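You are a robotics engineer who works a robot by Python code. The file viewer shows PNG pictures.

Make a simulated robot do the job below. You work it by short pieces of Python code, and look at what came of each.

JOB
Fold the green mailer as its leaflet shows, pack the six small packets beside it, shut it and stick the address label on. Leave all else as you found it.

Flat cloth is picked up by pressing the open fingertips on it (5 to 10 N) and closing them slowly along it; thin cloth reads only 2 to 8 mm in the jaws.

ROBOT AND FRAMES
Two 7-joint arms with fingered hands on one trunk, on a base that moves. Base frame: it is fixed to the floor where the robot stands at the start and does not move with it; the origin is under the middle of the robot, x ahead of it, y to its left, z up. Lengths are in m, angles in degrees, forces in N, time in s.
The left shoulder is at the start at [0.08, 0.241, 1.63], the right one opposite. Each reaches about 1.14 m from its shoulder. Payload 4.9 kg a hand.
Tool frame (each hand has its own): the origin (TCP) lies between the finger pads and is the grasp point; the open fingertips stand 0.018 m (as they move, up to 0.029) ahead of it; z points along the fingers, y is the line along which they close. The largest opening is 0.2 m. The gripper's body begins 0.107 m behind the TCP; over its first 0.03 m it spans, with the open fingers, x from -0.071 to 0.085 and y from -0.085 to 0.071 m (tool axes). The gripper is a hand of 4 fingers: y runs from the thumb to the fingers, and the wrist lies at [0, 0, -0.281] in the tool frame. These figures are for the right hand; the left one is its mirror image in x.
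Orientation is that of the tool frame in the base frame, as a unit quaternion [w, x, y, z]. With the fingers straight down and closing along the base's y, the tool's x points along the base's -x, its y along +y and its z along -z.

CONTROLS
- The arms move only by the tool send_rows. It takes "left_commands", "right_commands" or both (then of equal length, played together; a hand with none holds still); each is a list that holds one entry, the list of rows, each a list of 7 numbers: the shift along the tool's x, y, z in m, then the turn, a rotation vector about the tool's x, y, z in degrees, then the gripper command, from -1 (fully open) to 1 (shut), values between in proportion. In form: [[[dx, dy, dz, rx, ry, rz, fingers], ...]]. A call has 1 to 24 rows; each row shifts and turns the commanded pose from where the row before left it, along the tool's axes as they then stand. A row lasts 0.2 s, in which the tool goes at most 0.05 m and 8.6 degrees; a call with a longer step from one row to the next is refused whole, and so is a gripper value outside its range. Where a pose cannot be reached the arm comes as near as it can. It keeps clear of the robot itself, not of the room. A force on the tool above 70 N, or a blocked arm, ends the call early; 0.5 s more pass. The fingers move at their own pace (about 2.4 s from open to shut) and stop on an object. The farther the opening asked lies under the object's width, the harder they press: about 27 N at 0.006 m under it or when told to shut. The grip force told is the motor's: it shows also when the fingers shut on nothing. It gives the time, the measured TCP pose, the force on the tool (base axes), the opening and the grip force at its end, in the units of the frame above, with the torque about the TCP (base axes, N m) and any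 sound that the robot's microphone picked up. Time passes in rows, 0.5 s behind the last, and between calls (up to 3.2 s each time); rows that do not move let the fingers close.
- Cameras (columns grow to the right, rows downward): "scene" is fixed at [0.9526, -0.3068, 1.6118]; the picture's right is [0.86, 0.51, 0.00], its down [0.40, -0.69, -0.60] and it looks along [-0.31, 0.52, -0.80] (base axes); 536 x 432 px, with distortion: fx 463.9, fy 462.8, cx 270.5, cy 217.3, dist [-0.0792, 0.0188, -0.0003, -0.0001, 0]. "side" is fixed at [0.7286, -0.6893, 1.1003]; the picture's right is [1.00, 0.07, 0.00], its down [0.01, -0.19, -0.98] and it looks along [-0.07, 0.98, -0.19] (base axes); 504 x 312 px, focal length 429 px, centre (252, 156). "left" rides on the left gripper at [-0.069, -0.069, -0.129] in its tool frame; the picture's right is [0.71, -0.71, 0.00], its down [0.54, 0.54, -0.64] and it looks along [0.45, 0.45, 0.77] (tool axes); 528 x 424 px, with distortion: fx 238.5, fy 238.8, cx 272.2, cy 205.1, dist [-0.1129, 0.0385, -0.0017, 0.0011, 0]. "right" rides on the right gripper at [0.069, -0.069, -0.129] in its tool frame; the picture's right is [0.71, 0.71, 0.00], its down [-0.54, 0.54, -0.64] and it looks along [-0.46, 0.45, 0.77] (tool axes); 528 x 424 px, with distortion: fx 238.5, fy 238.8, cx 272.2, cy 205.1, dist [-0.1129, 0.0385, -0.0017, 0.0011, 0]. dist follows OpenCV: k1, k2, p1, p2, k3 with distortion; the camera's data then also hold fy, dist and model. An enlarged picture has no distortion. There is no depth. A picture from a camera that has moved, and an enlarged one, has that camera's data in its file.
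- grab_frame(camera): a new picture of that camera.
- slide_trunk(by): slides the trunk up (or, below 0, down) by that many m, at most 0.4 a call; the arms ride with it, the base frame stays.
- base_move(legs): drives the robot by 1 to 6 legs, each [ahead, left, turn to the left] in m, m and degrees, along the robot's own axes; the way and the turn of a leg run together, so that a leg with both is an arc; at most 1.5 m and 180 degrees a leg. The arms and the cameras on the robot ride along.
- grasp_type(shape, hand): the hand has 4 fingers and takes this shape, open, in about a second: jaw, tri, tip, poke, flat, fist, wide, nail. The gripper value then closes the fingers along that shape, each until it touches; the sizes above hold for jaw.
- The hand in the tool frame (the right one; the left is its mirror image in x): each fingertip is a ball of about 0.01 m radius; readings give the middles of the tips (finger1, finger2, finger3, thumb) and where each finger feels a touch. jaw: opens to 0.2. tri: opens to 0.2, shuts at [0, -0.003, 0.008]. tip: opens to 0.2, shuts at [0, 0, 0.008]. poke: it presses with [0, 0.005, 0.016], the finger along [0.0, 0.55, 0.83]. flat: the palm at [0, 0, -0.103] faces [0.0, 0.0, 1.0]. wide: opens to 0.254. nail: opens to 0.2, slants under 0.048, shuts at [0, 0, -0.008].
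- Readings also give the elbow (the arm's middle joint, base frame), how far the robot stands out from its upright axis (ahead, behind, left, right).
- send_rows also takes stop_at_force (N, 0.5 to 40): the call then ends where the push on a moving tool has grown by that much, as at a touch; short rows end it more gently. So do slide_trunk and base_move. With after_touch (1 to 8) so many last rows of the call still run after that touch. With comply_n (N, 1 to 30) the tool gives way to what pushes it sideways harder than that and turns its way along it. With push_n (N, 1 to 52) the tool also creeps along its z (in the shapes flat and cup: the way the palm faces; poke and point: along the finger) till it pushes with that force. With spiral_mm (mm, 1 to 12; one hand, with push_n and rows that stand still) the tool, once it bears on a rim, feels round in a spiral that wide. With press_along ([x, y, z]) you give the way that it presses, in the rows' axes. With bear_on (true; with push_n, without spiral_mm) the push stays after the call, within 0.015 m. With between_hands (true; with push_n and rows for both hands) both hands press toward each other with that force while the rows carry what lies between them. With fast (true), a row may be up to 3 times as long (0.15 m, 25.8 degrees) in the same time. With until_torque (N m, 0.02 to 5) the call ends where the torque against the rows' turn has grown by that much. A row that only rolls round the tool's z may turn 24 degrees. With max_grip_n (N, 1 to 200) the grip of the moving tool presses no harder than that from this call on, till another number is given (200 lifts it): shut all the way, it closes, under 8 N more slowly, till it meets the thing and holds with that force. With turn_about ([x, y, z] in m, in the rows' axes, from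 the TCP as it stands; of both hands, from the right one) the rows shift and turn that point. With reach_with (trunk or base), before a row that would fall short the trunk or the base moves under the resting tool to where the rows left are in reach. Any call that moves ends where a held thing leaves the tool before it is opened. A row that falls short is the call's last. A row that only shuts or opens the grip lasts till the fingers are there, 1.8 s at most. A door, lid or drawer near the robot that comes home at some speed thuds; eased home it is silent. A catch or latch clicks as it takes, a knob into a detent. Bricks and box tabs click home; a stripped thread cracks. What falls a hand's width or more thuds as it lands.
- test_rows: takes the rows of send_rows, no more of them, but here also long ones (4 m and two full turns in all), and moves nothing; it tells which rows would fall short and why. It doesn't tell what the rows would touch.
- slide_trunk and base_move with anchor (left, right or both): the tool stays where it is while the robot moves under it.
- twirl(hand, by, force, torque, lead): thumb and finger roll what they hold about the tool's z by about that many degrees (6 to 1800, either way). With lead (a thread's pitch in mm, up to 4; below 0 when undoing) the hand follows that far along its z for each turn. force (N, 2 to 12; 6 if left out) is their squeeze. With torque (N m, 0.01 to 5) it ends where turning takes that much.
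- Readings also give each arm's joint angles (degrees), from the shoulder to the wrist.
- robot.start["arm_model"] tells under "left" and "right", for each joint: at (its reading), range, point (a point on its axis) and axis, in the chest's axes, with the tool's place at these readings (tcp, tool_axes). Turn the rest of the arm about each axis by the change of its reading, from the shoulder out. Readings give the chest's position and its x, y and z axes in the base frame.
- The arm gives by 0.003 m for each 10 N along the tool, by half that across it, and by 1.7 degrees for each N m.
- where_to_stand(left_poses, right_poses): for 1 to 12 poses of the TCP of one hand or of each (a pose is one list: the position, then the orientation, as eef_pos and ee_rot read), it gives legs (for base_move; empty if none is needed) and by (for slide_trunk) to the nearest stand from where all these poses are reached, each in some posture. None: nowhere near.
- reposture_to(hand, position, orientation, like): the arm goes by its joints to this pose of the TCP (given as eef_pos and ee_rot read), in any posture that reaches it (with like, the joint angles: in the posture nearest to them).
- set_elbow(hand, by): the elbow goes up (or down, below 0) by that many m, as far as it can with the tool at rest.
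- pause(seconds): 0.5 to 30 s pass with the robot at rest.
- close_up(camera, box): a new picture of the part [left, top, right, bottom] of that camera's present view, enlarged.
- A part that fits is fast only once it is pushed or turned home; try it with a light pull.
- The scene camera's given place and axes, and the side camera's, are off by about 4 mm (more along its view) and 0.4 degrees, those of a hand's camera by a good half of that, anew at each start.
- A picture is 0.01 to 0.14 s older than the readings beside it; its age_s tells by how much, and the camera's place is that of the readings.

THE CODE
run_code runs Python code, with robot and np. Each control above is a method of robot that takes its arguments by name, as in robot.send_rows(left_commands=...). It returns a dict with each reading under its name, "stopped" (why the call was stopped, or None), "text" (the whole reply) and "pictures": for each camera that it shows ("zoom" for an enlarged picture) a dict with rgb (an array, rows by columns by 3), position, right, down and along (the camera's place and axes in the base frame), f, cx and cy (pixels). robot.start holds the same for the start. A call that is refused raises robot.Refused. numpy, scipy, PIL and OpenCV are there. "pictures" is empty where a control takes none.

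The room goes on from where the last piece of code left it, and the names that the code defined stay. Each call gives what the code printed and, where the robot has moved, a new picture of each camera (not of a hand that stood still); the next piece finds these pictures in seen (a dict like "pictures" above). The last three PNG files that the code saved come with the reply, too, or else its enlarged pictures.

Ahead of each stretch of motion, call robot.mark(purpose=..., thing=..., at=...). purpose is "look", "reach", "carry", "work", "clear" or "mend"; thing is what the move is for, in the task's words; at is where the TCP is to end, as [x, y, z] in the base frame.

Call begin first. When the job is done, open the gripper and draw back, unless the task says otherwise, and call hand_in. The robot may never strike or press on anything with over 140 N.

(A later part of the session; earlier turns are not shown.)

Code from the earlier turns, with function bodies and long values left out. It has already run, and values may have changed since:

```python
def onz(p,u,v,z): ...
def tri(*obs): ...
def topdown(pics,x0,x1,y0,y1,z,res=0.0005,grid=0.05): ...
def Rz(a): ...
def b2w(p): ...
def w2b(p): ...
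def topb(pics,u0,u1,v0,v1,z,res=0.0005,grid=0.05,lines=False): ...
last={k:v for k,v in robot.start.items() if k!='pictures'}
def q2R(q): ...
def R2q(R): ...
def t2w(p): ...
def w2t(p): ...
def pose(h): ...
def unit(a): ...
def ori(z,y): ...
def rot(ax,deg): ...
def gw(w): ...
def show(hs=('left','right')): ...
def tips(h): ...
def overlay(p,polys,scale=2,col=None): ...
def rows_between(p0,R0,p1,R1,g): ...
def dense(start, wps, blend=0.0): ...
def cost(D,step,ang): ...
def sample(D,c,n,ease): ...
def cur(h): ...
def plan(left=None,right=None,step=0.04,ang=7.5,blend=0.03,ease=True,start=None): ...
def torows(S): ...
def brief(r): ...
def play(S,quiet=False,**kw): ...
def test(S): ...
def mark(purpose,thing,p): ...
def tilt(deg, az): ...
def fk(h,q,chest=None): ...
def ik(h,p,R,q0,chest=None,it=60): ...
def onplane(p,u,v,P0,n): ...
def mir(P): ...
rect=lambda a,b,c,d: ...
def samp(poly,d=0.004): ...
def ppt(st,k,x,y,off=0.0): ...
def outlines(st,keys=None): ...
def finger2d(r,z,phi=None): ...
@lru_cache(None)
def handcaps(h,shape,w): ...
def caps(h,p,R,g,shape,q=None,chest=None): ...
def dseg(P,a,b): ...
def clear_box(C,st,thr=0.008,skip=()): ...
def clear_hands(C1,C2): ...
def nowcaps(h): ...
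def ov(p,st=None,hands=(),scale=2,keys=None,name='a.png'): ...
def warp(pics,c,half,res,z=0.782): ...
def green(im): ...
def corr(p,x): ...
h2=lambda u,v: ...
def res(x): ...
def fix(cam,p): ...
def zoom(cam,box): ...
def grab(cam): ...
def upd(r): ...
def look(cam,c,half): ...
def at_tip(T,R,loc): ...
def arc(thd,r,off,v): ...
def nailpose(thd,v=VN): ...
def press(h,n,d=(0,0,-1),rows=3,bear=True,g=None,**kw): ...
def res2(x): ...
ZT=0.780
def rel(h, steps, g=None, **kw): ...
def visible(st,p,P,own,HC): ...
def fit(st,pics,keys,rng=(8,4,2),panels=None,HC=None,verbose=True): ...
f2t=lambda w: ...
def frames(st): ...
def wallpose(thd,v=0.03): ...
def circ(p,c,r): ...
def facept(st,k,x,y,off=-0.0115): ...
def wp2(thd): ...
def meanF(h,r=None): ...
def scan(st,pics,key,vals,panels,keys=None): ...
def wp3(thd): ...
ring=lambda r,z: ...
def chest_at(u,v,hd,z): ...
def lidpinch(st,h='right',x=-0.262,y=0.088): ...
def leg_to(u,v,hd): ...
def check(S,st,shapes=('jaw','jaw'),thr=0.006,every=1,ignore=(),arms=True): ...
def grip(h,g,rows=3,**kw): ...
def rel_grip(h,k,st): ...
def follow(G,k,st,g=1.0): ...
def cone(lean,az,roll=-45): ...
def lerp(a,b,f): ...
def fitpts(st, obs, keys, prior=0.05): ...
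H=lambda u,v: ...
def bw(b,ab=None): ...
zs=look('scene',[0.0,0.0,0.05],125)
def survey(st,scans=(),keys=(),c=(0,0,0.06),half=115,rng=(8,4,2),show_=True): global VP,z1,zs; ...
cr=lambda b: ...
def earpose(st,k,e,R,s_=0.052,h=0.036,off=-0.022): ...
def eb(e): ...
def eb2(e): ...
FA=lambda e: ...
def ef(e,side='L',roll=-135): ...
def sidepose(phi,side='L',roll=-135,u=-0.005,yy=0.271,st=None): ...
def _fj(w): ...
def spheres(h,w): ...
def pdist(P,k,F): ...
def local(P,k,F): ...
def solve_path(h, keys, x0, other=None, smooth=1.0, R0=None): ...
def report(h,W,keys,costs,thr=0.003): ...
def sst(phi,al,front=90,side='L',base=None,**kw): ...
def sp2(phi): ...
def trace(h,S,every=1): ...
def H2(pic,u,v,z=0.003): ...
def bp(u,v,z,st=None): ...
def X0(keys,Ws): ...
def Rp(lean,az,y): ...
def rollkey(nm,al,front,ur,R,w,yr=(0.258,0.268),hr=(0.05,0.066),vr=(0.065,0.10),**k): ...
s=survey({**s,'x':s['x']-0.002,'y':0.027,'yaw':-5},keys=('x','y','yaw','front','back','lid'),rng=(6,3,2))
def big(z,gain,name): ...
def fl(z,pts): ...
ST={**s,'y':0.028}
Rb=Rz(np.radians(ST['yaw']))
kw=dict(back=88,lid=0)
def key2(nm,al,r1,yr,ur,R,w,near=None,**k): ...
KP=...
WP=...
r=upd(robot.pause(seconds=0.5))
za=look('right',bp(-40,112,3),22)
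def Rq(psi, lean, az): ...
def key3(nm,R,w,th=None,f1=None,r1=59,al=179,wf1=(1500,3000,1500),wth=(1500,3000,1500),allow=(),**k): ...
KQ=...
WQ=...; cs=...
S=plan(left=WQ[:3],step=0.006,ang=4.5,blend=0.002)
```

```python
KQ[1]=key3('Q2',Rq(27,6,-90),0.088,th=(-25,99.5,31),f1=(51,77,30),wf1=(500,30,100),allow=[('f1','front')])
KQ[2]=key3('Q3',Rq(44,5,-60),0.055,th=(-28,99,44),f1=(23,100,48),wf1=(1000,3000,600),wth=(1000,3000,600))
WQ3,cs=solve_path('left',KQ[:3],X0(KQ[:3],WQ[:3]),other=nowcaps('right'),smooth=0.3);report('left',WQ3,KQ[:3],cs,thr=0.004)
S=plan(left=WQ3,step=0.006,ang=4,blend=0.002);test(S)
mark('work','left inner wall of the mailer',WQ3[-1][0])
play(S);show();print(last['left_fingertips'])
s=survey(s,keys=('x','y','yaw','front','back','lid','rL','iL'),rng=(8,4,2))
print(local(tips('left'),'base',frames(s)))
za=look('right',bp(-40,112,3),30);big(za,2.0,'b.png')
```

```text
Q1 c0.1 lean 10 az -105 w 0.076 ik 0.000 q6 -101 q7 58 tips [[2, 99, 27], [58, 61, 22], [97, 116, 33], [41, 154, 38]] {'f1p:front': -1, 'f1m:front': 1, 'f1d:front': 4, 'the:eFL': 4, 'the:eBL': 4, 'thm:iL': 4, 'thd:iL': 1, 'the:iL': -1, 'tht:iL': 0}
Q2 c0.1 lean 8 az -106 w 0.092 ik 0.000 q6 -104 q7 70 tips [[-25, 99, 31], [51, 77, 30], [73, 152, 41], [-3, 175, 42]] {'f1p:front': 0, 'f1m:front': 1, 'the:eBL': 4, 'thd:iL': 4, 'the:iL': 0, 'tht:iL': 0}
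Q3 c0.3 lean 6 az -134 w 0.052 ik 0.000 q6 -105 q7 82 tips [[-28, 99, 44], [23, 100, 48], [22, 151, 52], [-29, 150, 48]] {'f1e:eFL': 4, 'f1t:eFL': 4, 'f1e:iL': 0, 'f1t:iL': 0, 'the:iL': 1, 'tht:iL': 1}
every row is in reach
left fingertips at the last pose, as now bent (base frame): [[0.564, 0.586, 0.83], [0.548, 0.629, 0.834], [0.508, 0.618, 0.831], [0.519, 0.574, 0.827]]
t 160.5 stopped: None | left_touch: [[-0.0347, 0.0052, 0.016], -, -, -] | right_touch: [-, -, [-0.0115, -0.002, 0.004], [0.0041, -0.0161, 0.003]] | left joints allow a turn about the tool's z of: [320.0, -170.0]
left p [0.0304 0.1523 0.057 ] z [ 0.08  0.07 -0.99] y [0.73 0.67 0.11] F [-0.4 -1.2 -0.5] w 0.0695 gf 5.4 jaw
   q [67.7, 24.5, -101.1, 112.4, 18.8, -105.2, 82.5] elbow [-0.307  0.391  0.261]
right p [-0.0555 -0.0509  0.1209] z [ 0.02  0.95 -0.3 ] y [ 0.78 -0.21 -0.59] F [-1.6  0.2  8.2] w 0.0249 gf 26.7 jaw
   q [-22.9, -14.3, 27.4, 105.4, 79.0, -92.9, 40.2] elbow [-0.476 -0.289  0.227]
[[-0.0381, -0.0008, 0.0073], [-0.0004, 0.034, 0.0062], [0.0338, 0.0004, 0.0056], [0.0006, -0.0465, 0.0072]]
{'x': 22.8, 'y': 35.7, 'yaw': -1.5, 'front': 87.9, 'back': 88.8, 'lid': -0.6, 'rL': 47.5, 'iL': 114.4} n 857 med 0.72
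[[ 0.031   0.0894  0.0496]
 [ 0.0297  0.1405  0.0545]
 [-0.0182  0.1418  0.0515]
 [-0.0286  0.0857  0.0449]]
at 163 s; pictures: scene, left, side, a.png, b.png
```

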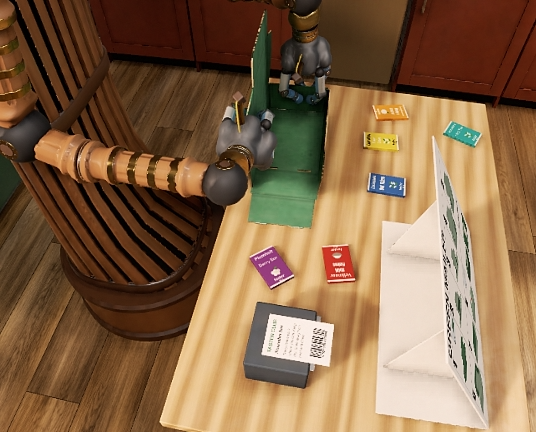

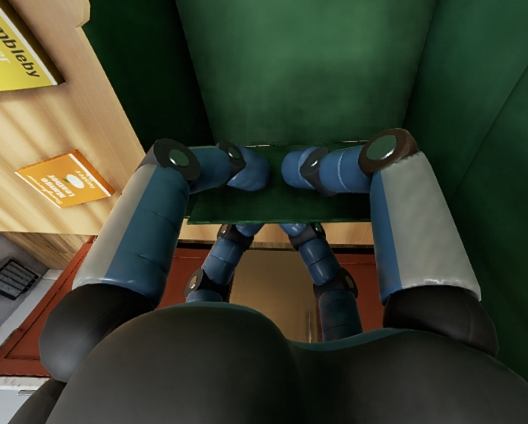

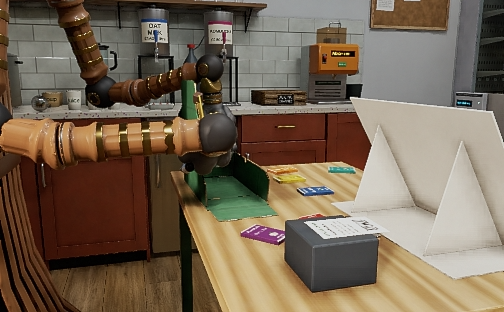

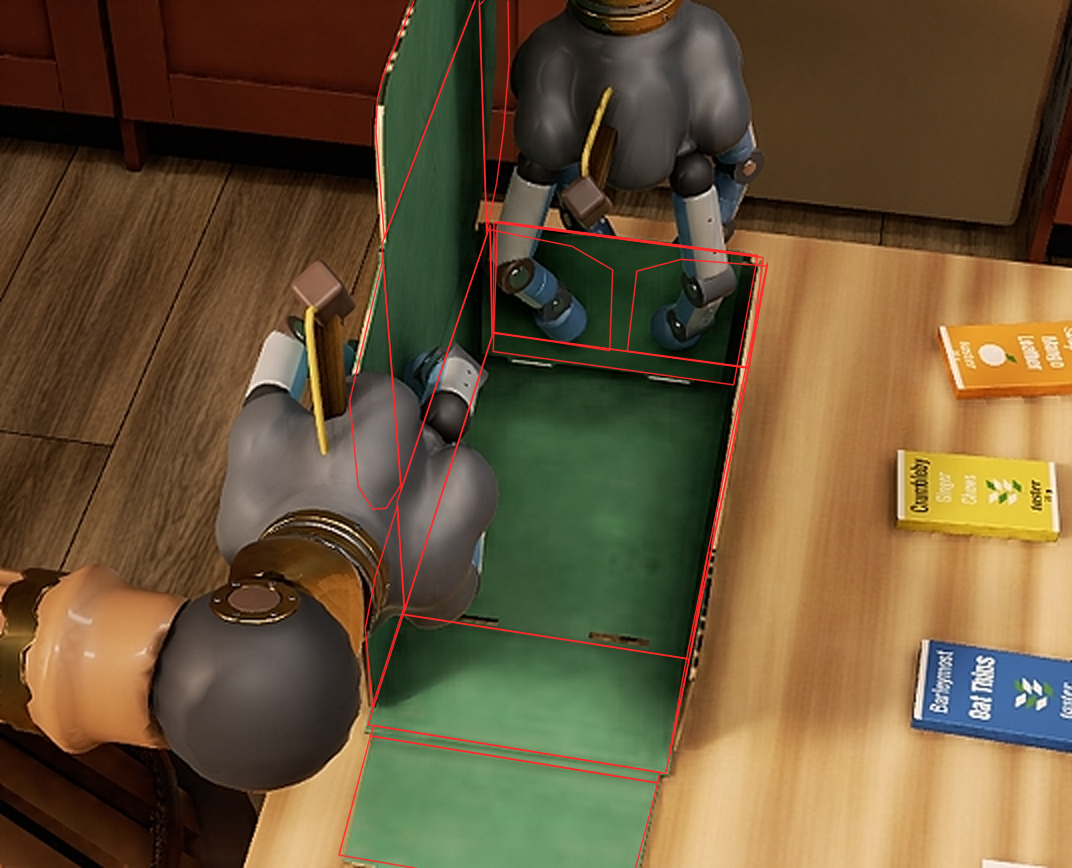

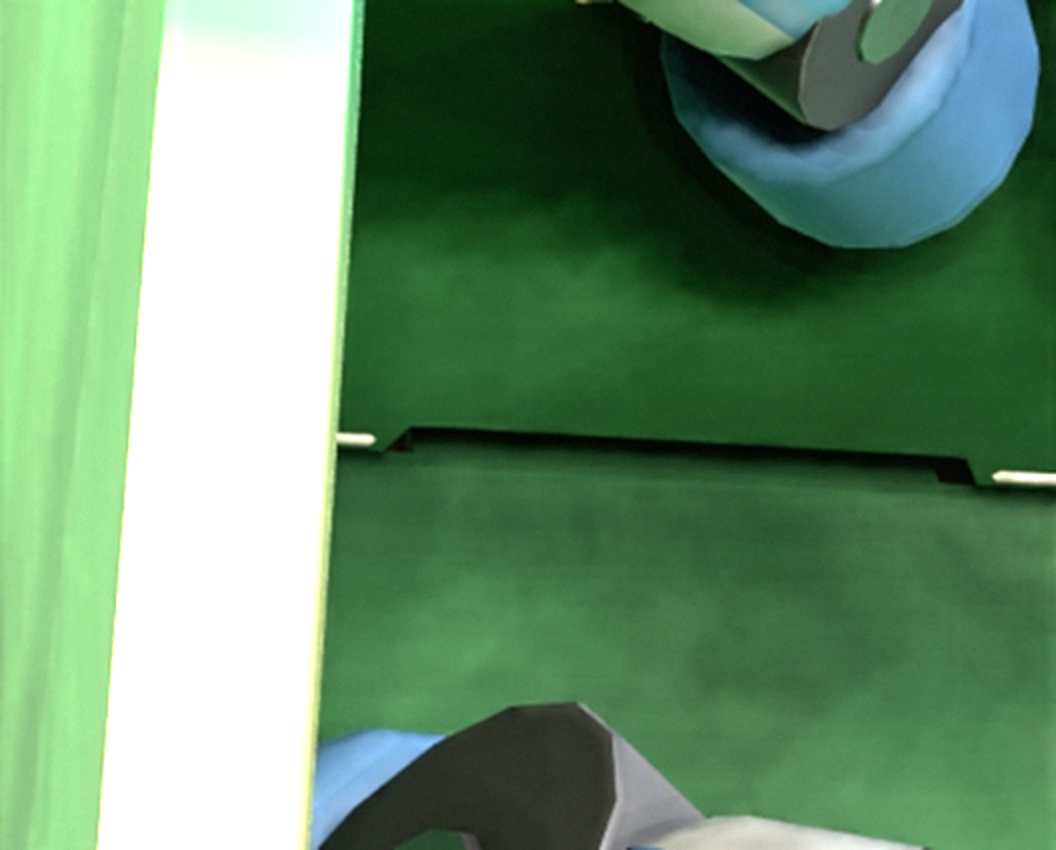

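```python
ST={**s}
zb=look('left',bp(0,105,20),130);big(zb,2.2,'a.png')
zc=look('scene',bp(0,100,30),55);big(zc,1.7,'b.png')
za=look('right',bp(0,112,40),70);big(za,2.0,'c.png')
```

```text
at 163 s; pictures: a.png, b.png, c.png
```

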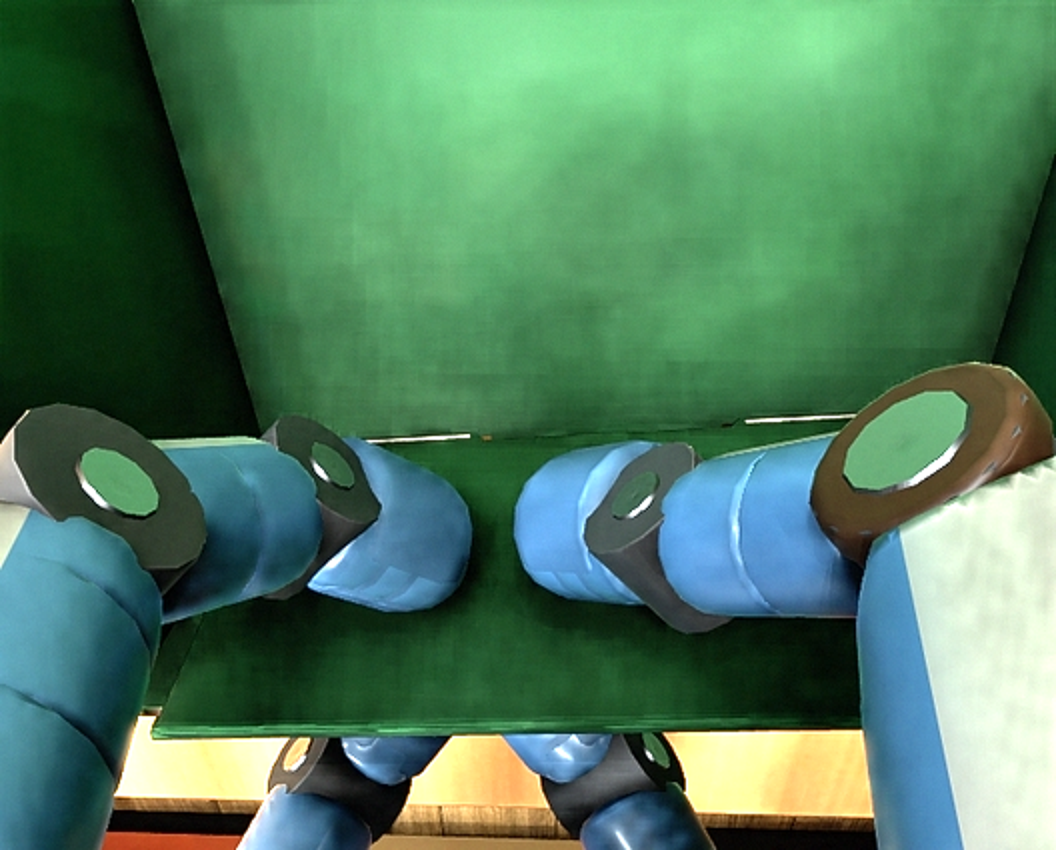

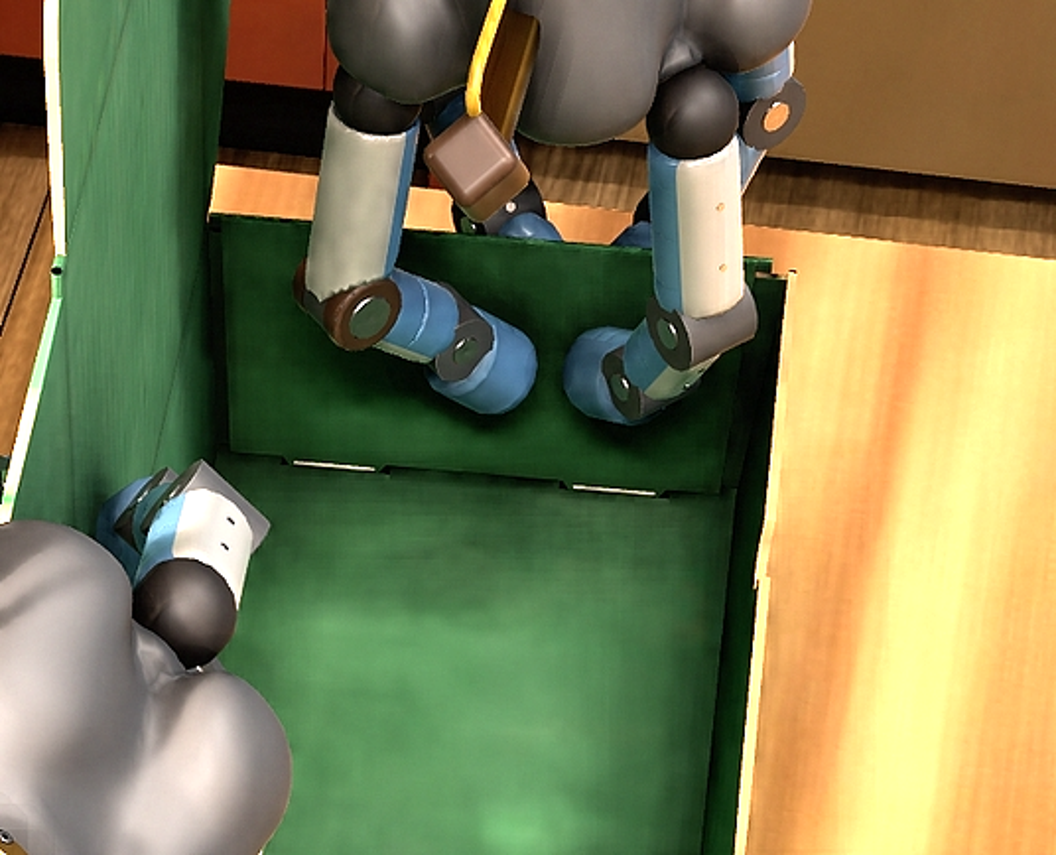

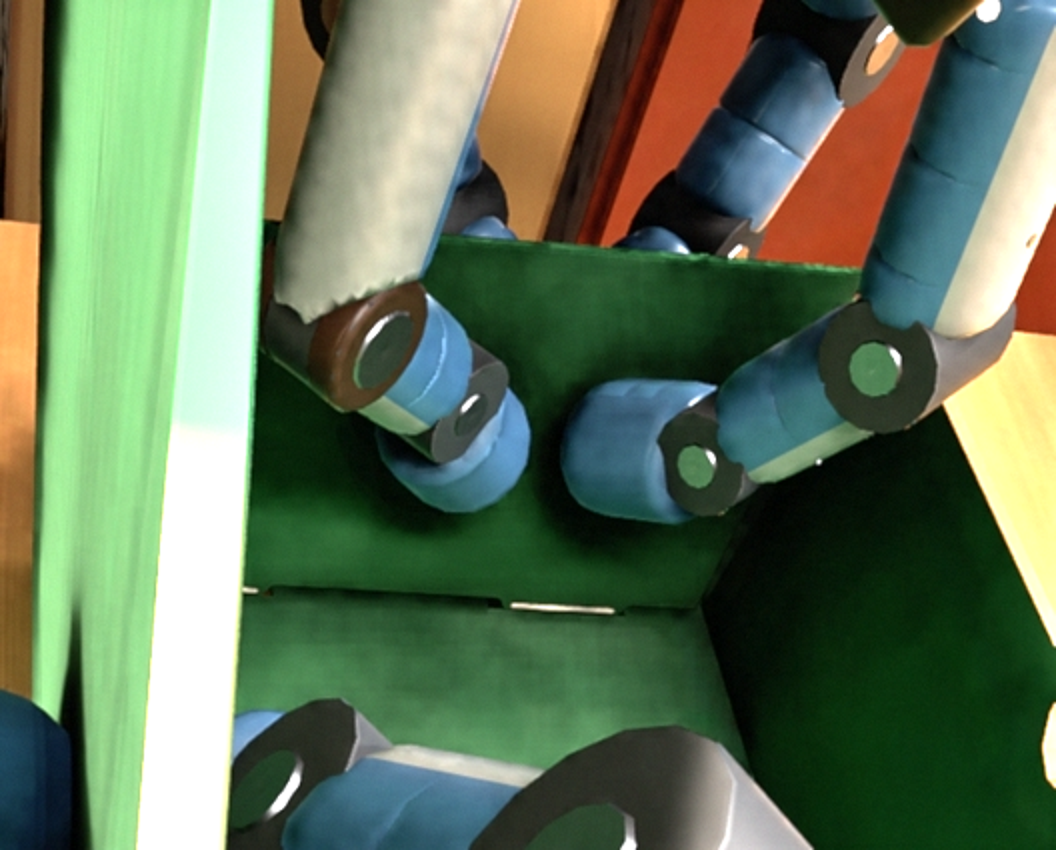

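```python
r=upd(robot.pause(seconds=0.5));brief(r);show(['left']);print(last['left_fingertips'])
def slotfix(z,pts,loc,sc=2):
    P=np.array([w2t(onz(z,u/sc,v/sc,ZT+0.003))[:2] for u,v in pts]);L=np.array(loc)/1000
    a=P-P.mean(0);b=L-L.mean(0);th=np.arctan2((b[:,0]*a[:,1]-b[:,1]*a[:,0]).sum(),(a*b).sum());t=P.mean(0)-(Rz(th)[:2,:2]@L.mean(0))
    print('x,y,yaw',(t*1000).round(1),round(np.degrees(th),1),'res',((P-(L@Rz(th)[:2,:2].T+t))*1000).round(1).tolist());return t,np.degrees(th)
t,yw=slotfix(zs,[(530,363),(668,380),(478,620),(618,639)],[(-40,110),(40,110),(-40,-112),(40,-112)])
s=survey({**s,'x':t[0],'y':t[1],'yaw':yw,'rL':57,'iL':120,'sL':90},keys=('x','y','yaw','front','back','lid','sL'),rng=(3,2))
print(local(tips('left'),'base',frames(s)))
```

```text
t 163.2 stopped: None | left_mean force: [-0.25, 0.51, 1.92] | left_touch: [[-0.0188, 0.004, 0.0104], -, -, [0.0069, -0.0292, 0.0094]] | right_mean force: [-0.89, -0.47, 7.27] | right_touch: [-, -, [-0.0112, -0.0023, 0.0062], [0.0036, -0.0149, 0.0022]]
left p [0.03   0.1524 0.0571] z [ 0.08  0.07 -0.99] y [0.73 0.67 0.11] F [-0.1 -1.7  1.3] w 0.0485 gf 0.0 jaw
   q [67.6, 24.6, -101.0, 112.4, 18.8, -105.3, 82.5] elbow [-0.307  0.391  0.261]
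[[-0.0256, -0.0013, 0.0053], [0.0005, 0.0244, 0.0058], [0.0246, 0.0005, 0.0046], [-0.0001, -0.0353, 0.0069]]
x,y,yaw [19.1 26.6] 0.9 res [[-1.1, -5.7], [0.9, -7.2], [2.6, 7.1], [-2.3, 5.8]]
{'x': 18.8, 'y': 25.1, 'yaw': 1.4, 'front': 87.3, 'back': 88.4, 'lid': -0.0, 'sL': 84.0} n 823 med 0.83
[[ 0.0306  0.1073  0.0516]
 [ 0.0328  0.1438  0.0539]
 [-0.0011  0.1463  0.0527]
 [-0.0115  0.1044  0.0465]]
at 163 s; pictures: scene, left, side, a.png
```

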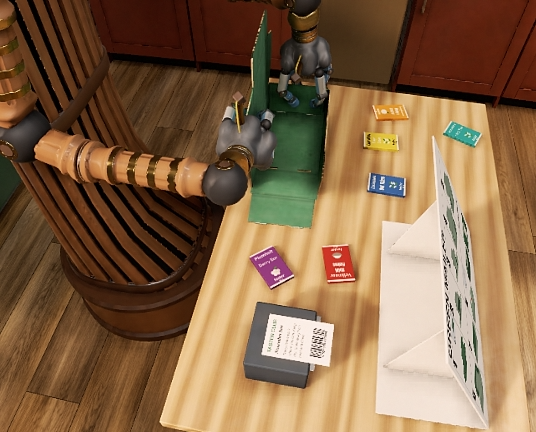

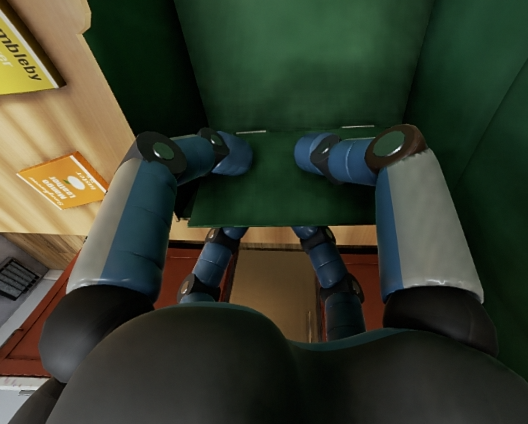

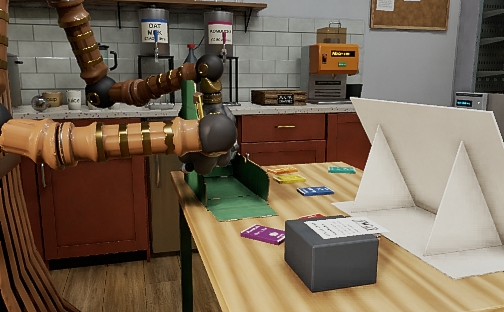

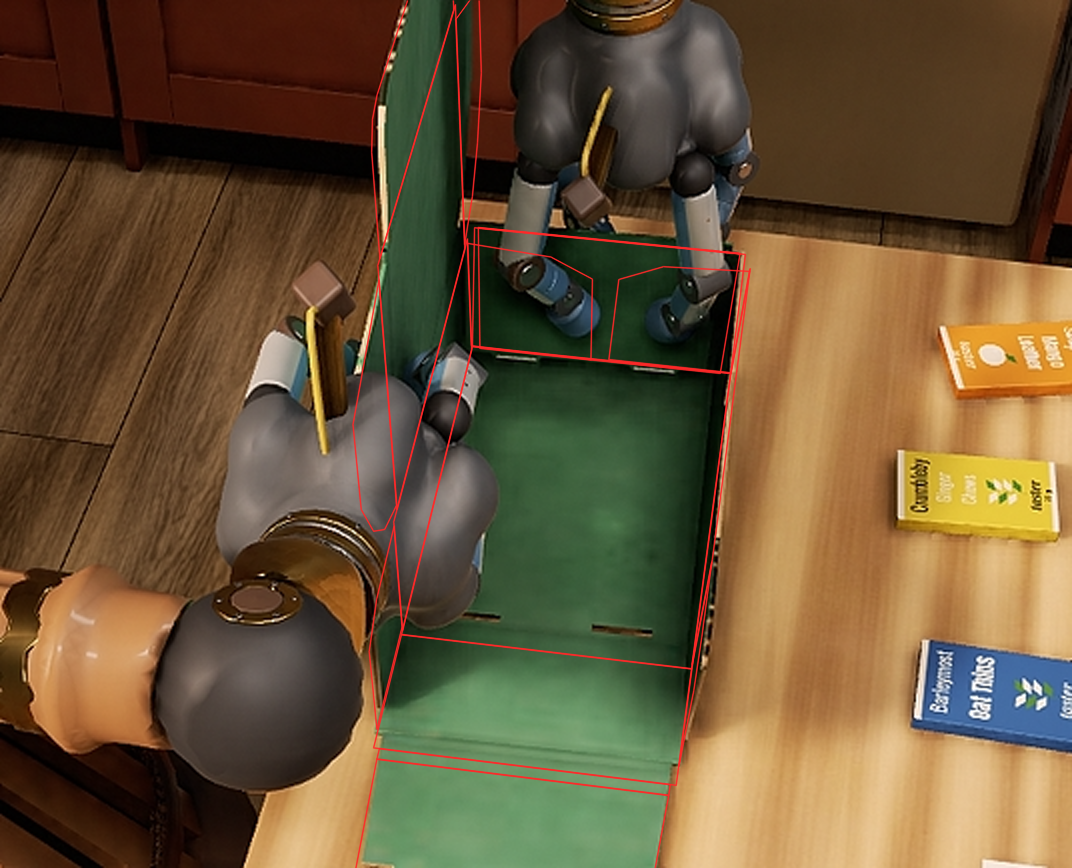

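```python
r=upd(robot.pause(seconds=1.0));brief(r);show(['left']);print(last['left_fingertips'])
t,yw=slotfix(zs,[(471,616),(622,631),(682,765),(380,737)],[(-40,-112),(40,-112),(77,-197),(-77,-197)])
s=survey({**s,'x':t[0],'y':t[1],'yaw':yw,'rL':47,'iL':115,'sL':90},scans=[('iL',np.arange(95,130,1.0),['iL'])],keys=('x','y','yaw','front','back','lid','iL'),rng=(4,3,2))
print(local(tips('left'),'base',frames(s)));print(local(tips('left'),'iL',frames(s)))
```

```text
t 164.3 stopped: None | left_mean force: [0.8, -0.92, 0.95] | left_touch: [-, -, -, [0.0057, -0.0316, 0.0105]] | right_mean force: [-1.22, -0.22, 7.45] | right_touch: [-, -, [-0.0105, -0.0021, 0.007], [0.0055, -0.0154, 0.0031]]
left p [0.0303 0.1526 0.0572] z [ 0.07  0.07 -0.99] y [0.73 0.67 0.1 ] F [ 0.2 -1.1  1.9] w 0.0521 gf 0.0 jaw
   q [67.5, 24.5, -100.9, 112.3, 18.8, -105.4, 82.5] elbow [-0.31   0.391  0.261]
[[-0.0359, 0.0006, 0.0077], [0.0, 0.0354, 0.0086], [0.0357, -0.0001, 0.0079], [0.0, -0.0362, 0.0075]]
x,y,yaw [12.9 35.3] 3.7 res [[-0.8, 2.3], [-0.1, 1.1], [0.2, -1.7], [0.7, -1.6]]
iL best 119.0 score 0.114 median 0.091
{'x': 13.2, 'y': 39.7, 'yaw': 3.2, 'front': 84.8, 'back': 88.5, 'lid': 0.4, 'iL': 114.3} n 1081 med 0.66
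[[ 0.0471  0.0849  0.0494]
 [ 0.0513  0.1346  0.0523]
 [ 0.0013  0.1399  0.0495]
 [-0.004   0.0895  0.046 ]]
[[ 0.0471  0.247  -0.0135]
 [ 0.0513  0.2282  0.0327]
 [ 0.0013  0.2292  0.0385]
 [-0.004   0.2487 -0.008 ]]
at 164 s; pictures: scene, side, a.png
```

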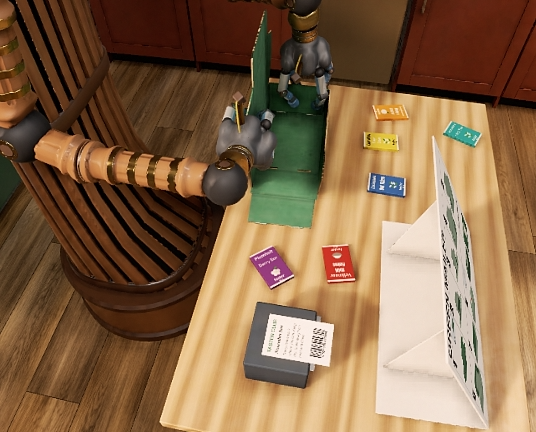

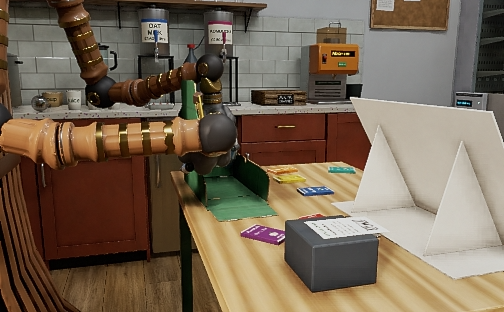

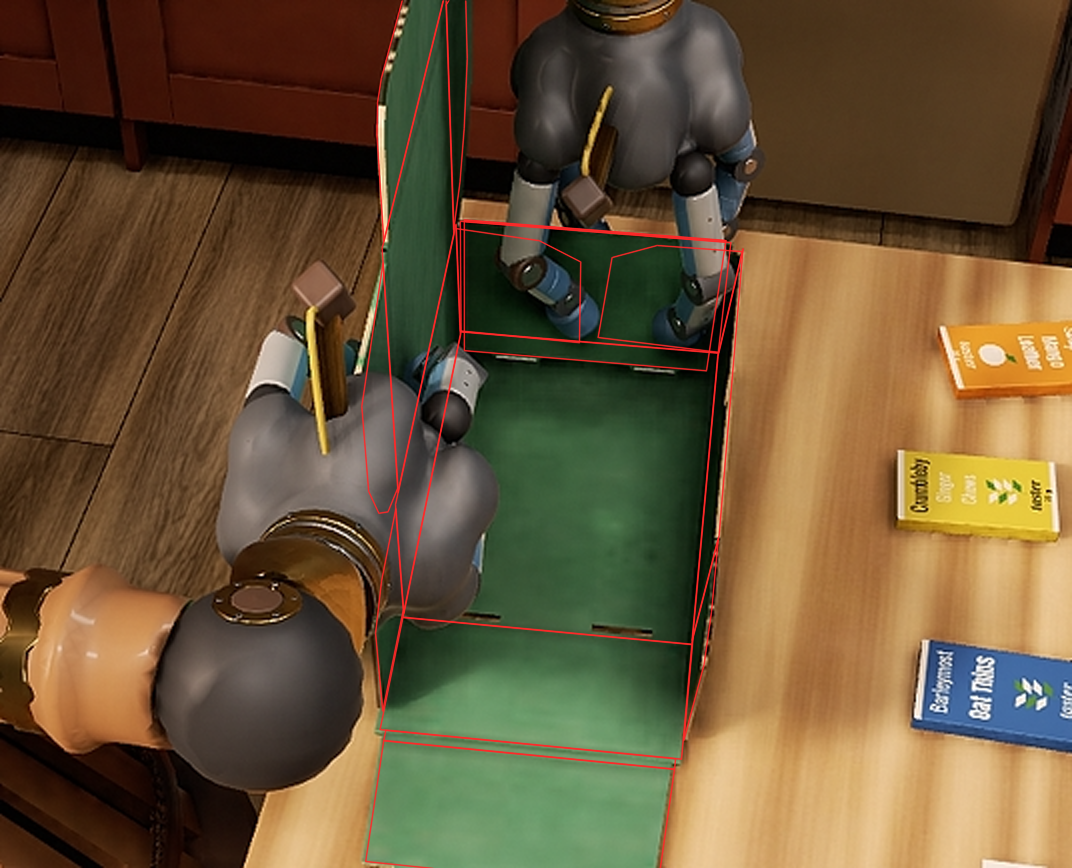

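```python
ST={**s,'y':s['y']-0.0026};Rb=Rz(np.radians(ST['yaw']));print(local(tips('left'),'base',frames(ST)))
A=dict(r1=48,al=165)
KQ=[key3('Q4',Rq(48,8,-30),0.062,th=(-28,89,57),f1=(28,93,50),**A),
    key3('Q5',Rq(47,19,-15),0.085,th=(-43,92,82),f1=(23,94,51),**A),
    key3('Q5b',Rq(45,28,-10),0.10,th=(-48,100,101),f1=(22,94.5,52),**A),
    key3('Q6',Rq(38,29,-10),0.105,th=(-48,112,101),f1=(22,96,52),**A),
    key3('Q7',Rq(38,27,-10),0.105,th=(-48,111,93),f1=(22,100,50),r1=80,al=178)]
for k in KQ:k['st']['front']=86
WQ,cs=solve_path('left',KQ,X0(KQ,[(bp(0,125+4*i,55+5*i),k['R'],gw(k['w'])) for i,k in enumerate(KQ)]),other=nowcaps('right'),smooth=0.3);report('left',WQ,KQ,cs,thr=0.005)
S=plan(left=WQ[:4],step=0.006,ang=4,blend=0.002);trace('left',S);test(S)
```

```text
[[ 0.0473  0.0875  0.0494]
 [ 0.0514  0.1372  0.0523]
 [ 0.0014  0.1425  0.0495]
 [-0.0038  0.0921  0.046 ]]
Q4 c0.5 lean 8 az -25 w 0.060 ik 0.000 q6 -114 q7 92 tips [[-28, 89, 57], [28, 93, 50], [25, 149, 54], [-31, 145, 61]] {'f1e:iL': -1, 'f1t:iL': -1, 'tht:iL': 4}
Q5 c1.3 lean 26 az -11 w 0.083 ik 0.000 q6 -114 q7 99 tips [[-43, 92, 82], [23, 94, 51], [25, 166, 59], [-42, 164, 90]] {'f1p:front': 5, 'f1d:iL': 5, 'f1e:iL': -1, 'f1t:iL': -2}
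Q5b c1.6 lean 41 az -39 w 0.101 ik 0.000 q6 -114 q7 99 tips [[-48, 100, 101], [22, 94, 52], [48, 171, 80], [-22, 176, 129]] {'f1p:front': 5, 'f1e:iL': -1, 'f1t:iL': -2}
Q6 c3.0 lean 37 az -35 w 0.103 ik 0.000 q6 -110 q7 92 tips [[-48, 112, 101], [22, 96, 52], [53, 174, 71], [-17, 191, 120]] {'tht:rL': 4, 'f1e:iL': -2, 'f1t:iL': -3, 'tht:iL': 4}
Q7 c0.5 lean 31 az -13 w 0.097 ik 0.000 q6 -105 q7 93 tips [[-48, 111, 93], [22, 100, 50], [38, 181, 55], [-32, 192, 98]] {'f1p:front': 5, 'f1e:eFL': 4, 'f1t:eFL': 4, 'the:sL': 5, 'tht:sL': 3, 'the:rL': 1, 'tht:rL': 0, 'f1e:iL': -1, 'f1t:iL': -1, 'the:iL': 1, 'tht:iL': 0}
0 [[-4, 92, 45], [47, 87, 49], [52, 138, 53], [1, 143, 49]] phi_th 133 r 51 w 0.052
1 [[-7, 92, 47], [45, 88, 49], [49, 139, 53], [-3, 143, 51]] phi_th 133 r 52 w 0.053
2 [[-12, 91, 49], [41, 89, 50], [43, 142, 53], [-10, 144, 53]] phi_th 131 r 55 w 0.055
3 [[-18, 90, 52], [36, 90, 50], [37, 144, 54], [-18, 145, 56]] phi_th 130 r 58 w 0.057
4 [[-24, 90, 55], [32, 92, 50], [30, 147, 54], [-25, 145, 59]] phi_th 129 r 60 w 0.059
5 [[-29, 89, 58], [28, 93, 50], [25, 150, 55], [-32, 146, 62]] phi_th 128 r 63 w 0.061
6 [[-32, 90, 63], [27, 93, 51], [25, 154, 56], [-35, 150, 68]] phi_th 125 r 67 w 0.066
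7 [[-35, 90, 68], [26, 93, 51], [25, 157, 57], [-37, 154, 74]] phi_th 122 r 72 w 0.071
8 [[-39, 91, 73], [25, 94, 51], [25, 161, 58], [-39, 158, 80]] phi_th 119 r 77 w 0.076
9 [[-42, 92, 79], [24, 94, 51], [25, 164, 59], [-41, 162, 86]] phi_th 117 r 82 w 0.081
10 [[-43, 92, 83], [23, 94, 51], [26, 167, 61], [-40, 166, 93]] phi_th 115 r 86 w 0.085
11 [[-44, 94, 86], [23, 93, 52], [30, 168, 65], [-37, 168, 99]] phi_th 114 r 88 w 0.088
12 [[-45, 95, 90], [23, 93, 52], [34, 169, 68], [-34, 170, 106]] phi_th 112 r 91 w 0.091
13 [[-46, 96, 93], [23, 93, 52], [38, 170, 72], [-31, 173, 113]] phi_th 111 r 94 w 0.094
14 [[-47, 98, 96], [23, 94, 52], [42, 170, 75], [-28, 174, 119]] phi_th 109 r 97 w 0.097
15 [[-48, 99, 100], [22, 94, 52], [46, 171, 79], [-24, 176, 126]] phi_th 107 r 100 w 0.100
16 [[-48, 103, 101], [22, 95, 52], [49, 172, 78], [-21, 181, 127]] phi_th 105 r 101 w 0.101
17 [[-48, 109, 101], [22, 95, 52], [52, 174, 73], [-18, 187, 122]] phi_th 102 r 100 w 0.102
18 [[-48, 112, 101], [22, 96, 52], [53, 174, 71], [-17, 191, 120]] phi_th 100 r 100 w 0.103
every row is in reach
left fingertips at the last pose, as now bent (base frame): [[0.525, 0.6, 0.845], [0.524, 0.65, 0.856], [0.483, 0.643, 0.885], [0.483, 0.593, 0.874]]
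at 164 s; pictures: scene, side
```

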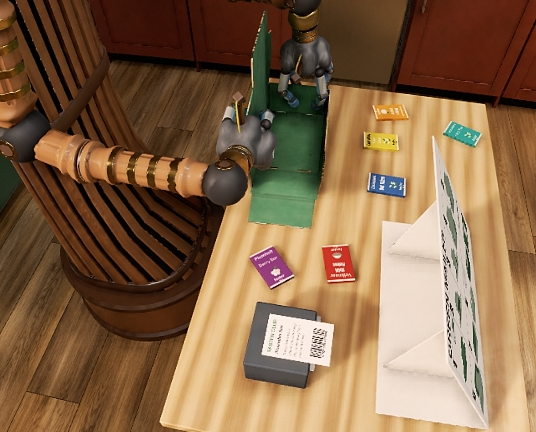

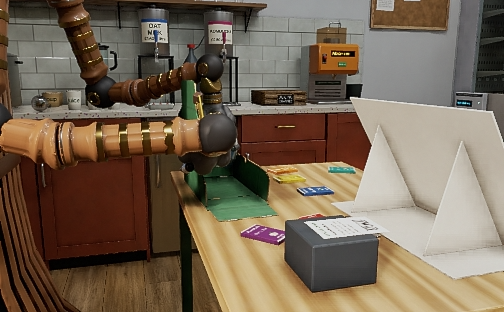

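```python
for i,(ps,le,az) in {1:(47,22,-18),2:(45,34,-20),3:(39,34,-20)}.items(): KQ[i]['R']=Rq(ps,le,az);KQ[i]['wr']=10
KQ[3]['near']=[('th',bp(-47,111.5,101),(1500,3000,1500)),('f1',bp(22,95,52),(1500,3000,1500))]
WQ,cs=solve_path('left',KQ,X0(KQ,WQ),other=nowcaps('right'),smooth=0.6);report('left',WQ,KQ,cs,thr=0.005)
S=plan(left=WQ[:4],step=0.007,ang=4,blend=0.002);test(S)
mark('reach','top of the left inner wall',WQ[3][0])
play(S,max_grip_n=8);r=upd(robot.pause(seconds=1.0));brief(r);show();print(last['left_fingertips'])
s=survey(s,keys=('x','y','yaw','front','back','lid','iL'),rng=(8,4,2))
print(local(tips('left'),'base',frames(s)))
zc=look('scene',bp(-10,110,60),55);big(zc,1.5,'b.png')
zb=look('left',bp(-48,112,88),60);big(zb,1.8,'c.png')
```

```text
Q4 c0.5 lean 8 az -25 w 0.060 ik 0.000 q6 -114 q7 92 tips [[-28, 89, 57], [28, 93, 50], [25, 149, 54], [-31, 145, 61]] {'f1e:iL': -1, 'f1t:iL': -1, 'tht:iL': 4}
Q5 c1.5 lean 26 az -12 w 0.083 ik 0.000 q6 -114 q7 100 tips [[-43, 92, 82], [23, 94, 51], [25, 166, 60], [-41, 164, 90]] {'f1p:front': 5, 'f1d:iL': 5, 'f1e:iL': -1, 'f1t:iL': -2}
Q5b c3.1 lean 37 az -26 w 0.100 ik 0.000 q6 -114 q7 97 tips [[-48, 100, 101], [22, 94, 53], [40, 176, 70], [-30, 181, 118]] {'f1p:front': 3, 'f1e:iL': -1, 'f1t:iL': -2}
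Q6 c2.5 lean 35 az -18 w 0.102 ik 0.000 q6 -111 q7 88 tips [[-47, 111, 101], [22, 95, 52], [46, 177, 58], [-23, 194, 107]] {'tht:rL': 4, 'f1e:iL': -2, 'f1t:iL': -3, 'tht:iL': 4}
Q7 c0.5 lean 31 az -13 w 0.097 ik 0.000 q6 -108 q7 92 tips [[-48, 111, 93], [22, 100, 50], [38, 181, 55], [-32, 192, 98]] {'f1p:front': 5, 'f1e:eFL': 4, 'f1t:eFL': 4, 'the:sL': 5, 'tht:sL': 3, 'the:rL': 1, 'tht:rL': 0, 'f1e:iL': -1, 'f1t:iL': -1, 'the:iL': 1, 'tht:iL': 0}
every row is in reach
left fingertips at the last pose, as now bent (base frame): [[0.524, 0.6, 0.843], [0.518, 0.65, 0.846], [0.477, 0.644, 0.875], [0.482, 0.593, 0.871]]
t 168.0 stopped: None | left_touch: [[-0.0583, 0.0049, 0.0124], -, -, -] | right_touch: [-, -, [-0.0111, -0.0022, 0.0076], [0.005, -0.0147, 0.0033]] | left joints allow a turn about the tool's z of: [260.0, -80.0]
t 169.0 stopped: None | left_mean force: [1.28, -1.96, -0.15] | left_touch: [[-0.0565, 0.0055, 0.0119], -, -, -] | right_mean force: [-1.07, -0.35, 7.1] | right_touch: [-, -, [-0.0116, -0.0018, 0.0059], [0.0051, -0.015, 0.0028]]
left p [0.0101 0.1793 0.084 ] z [-0.54  0.18 -0.82] y [ 0.73  0.58 -0.35] F [-0.5 -2.6 -0.1] w 0.1006 gf 0.0 jaw
   q [38.9, 55.2, -99.6, 87.2, 75.4, -108.5, 89.2] elbow [-0.103  0.438  0.408]
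right p [-0.0555 -0.0506  0.1208] z [ 0.02  0.95 -0.3 ] y [ 0.78 -0.2  -0.59] F [-0.4  0.9  6.3] w 0.0256 gf 26.9 jaw
   q [-22.9, -14.3, 27.4, 105.5, 79.0, -93.2, 40.2] elbow [-0.476 -0.286  0.229]
[[-0.0609, -0.0001, 0.0083], [0.0004, 0.0599, 0.008], [0.0606, 0.0, 0.0089], [-0.0001, -0.0597, 0.0083]]
{'x': 13.7, 'y': 38.1, 'yaw': 3.1, 'front': 84.9, 'back': 88.3, 'lid': 0.9, 'iL': 118.7} n 1120 med 0.66
[[ 0.0221  0.0933  0.05  ]
 [ 0.0454  0.1756  0.0564]
 [-0.0231  0.1924  0.1037]
 [-0.0459  0.1106  0.0982]]
at 169 s; pictures: scene, left, side, a.png, b.png, c.png
```

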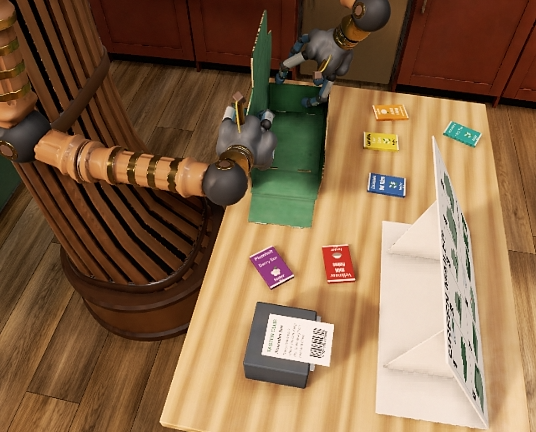

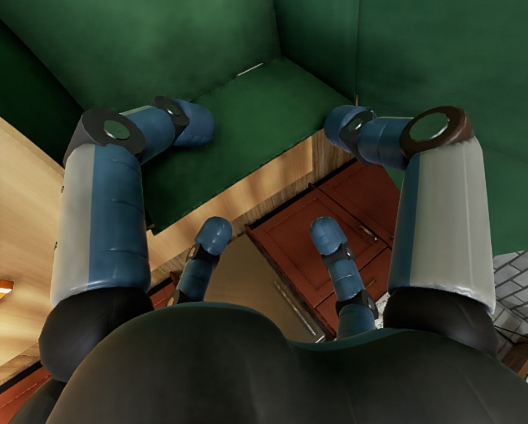

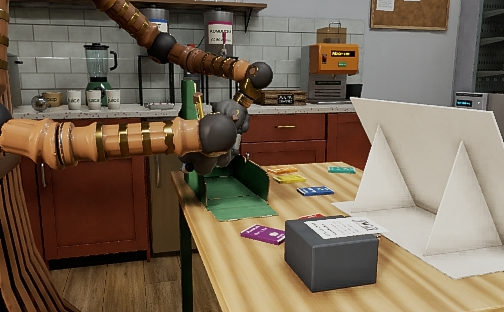

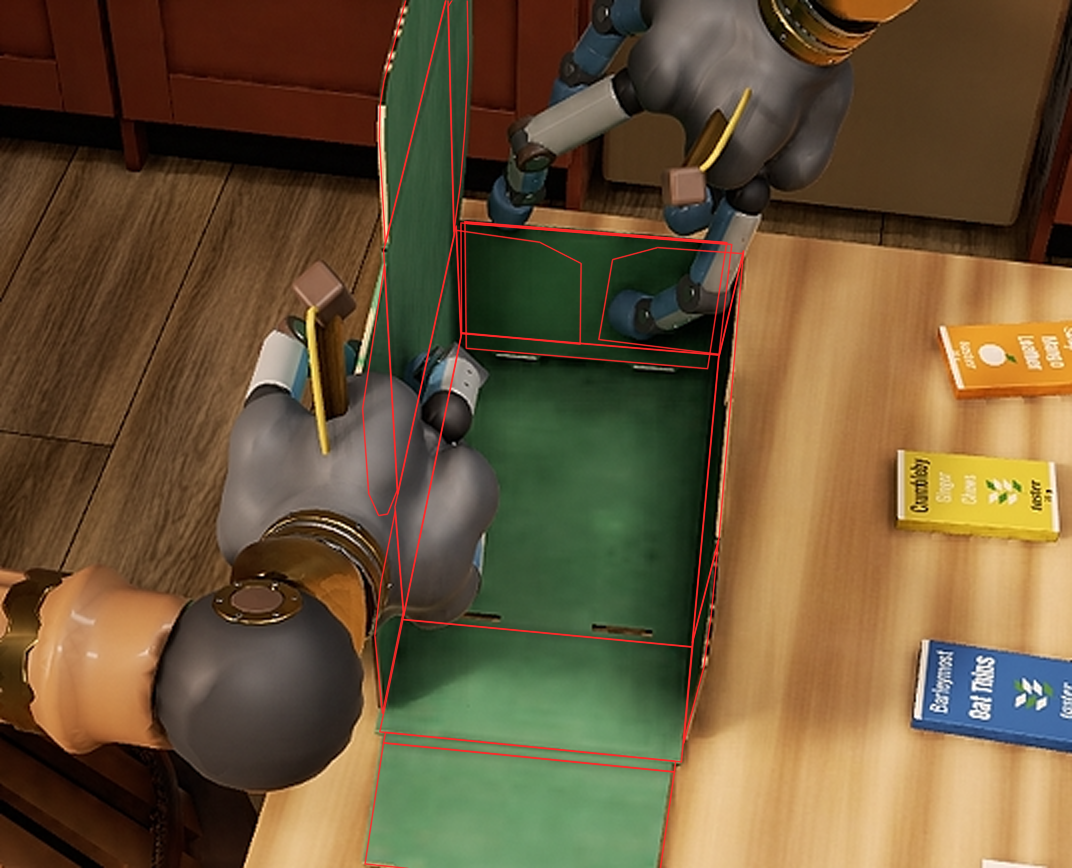

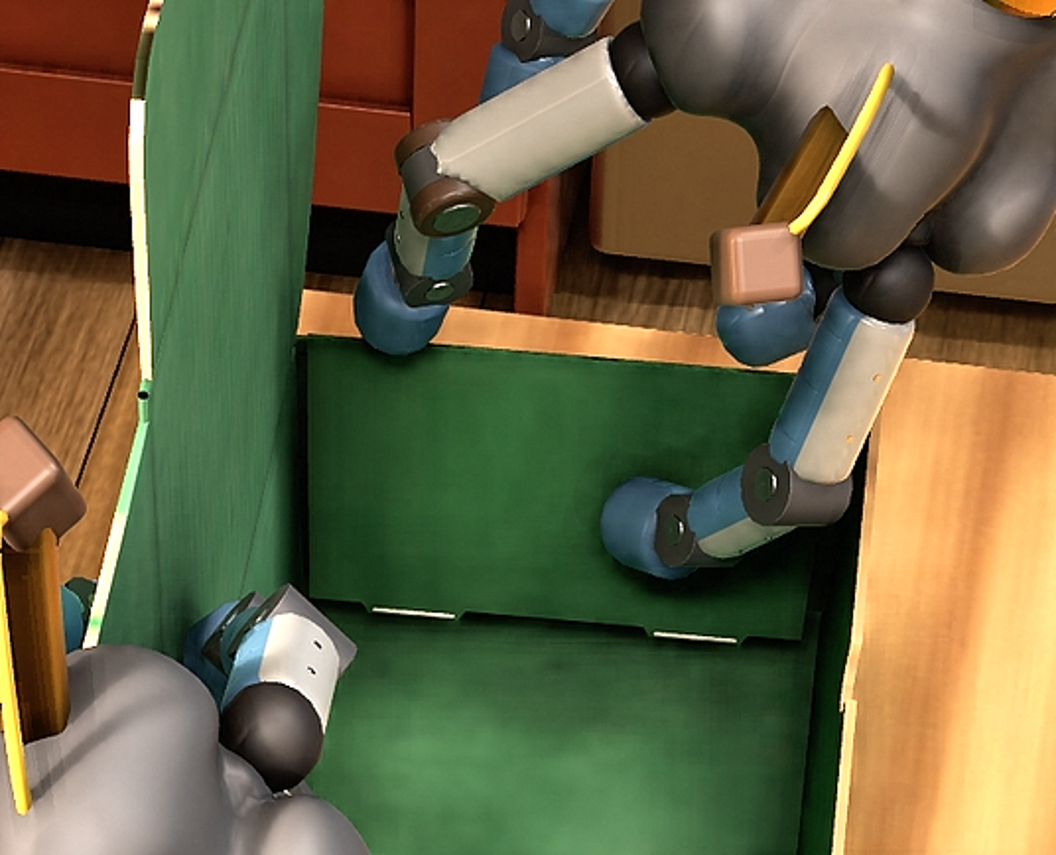

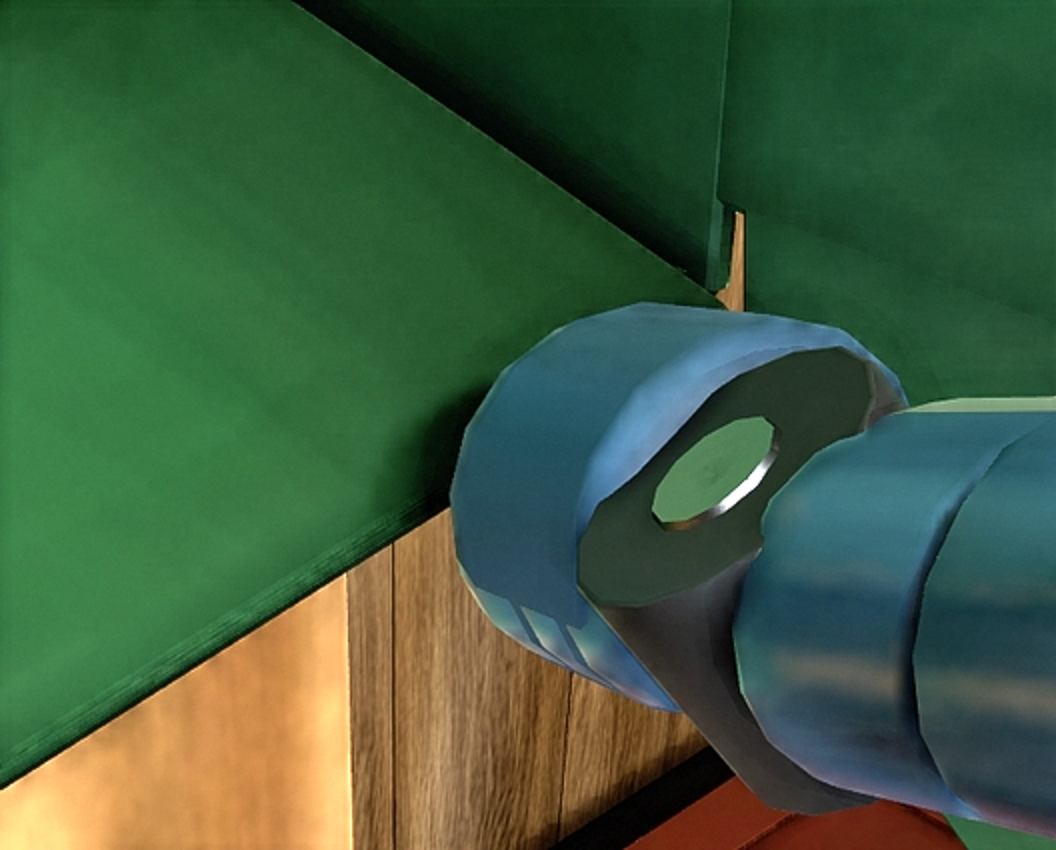

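```python
def linepl(z,pts,sc):
    c=w2t(z['position']);d=[w2t(onz(z,u/sc,v/sc,ZT))-c for u,v in pts];n=unit(np.cross(*d));return n,n@c
def edge2(A,B,st,u=-0.046):
    R,t=frames(st)['base'];M=np.array([A[0],B[0],R[:,0]]);P=np.linalg.solve(M,[A[1],B[1],R[:,0]@t+u]);return (P-t)@R
print(edge2(linepl(zc,[(310,338),(795,374)],1056/536),linepl(zb,[(0,788),(450,508)],2),s))
print(local(w2t(zc['position']),'base',frames(s)),local(w2t(zb['position']),'base',frames(s)))
F=frames(s)
for z,pts,sc in((zc,[(310,338),(795,374)],1056/536),(zb,[(0,788),(450,508)],2)):
    print([local(w2t(onz(z,u/sc,v/sc,ZT+0.086)),'base',F).round(4).tolist() for u,v in pts])
```

```text
[-0.046   0.1234  0.0769]
[ 0.0618 -0.8873  0.8306] [0.0447 0.0203 0.1847]
[[-0.0727, 0.111, 0.086], [0.0611, 0.1121, 0.086]]
[[-0.0009, 0.1143, 0.086], [-0.0442, 0.1148, 0.086]]
at 169 s; pictures: none, as the robot has not moved
```

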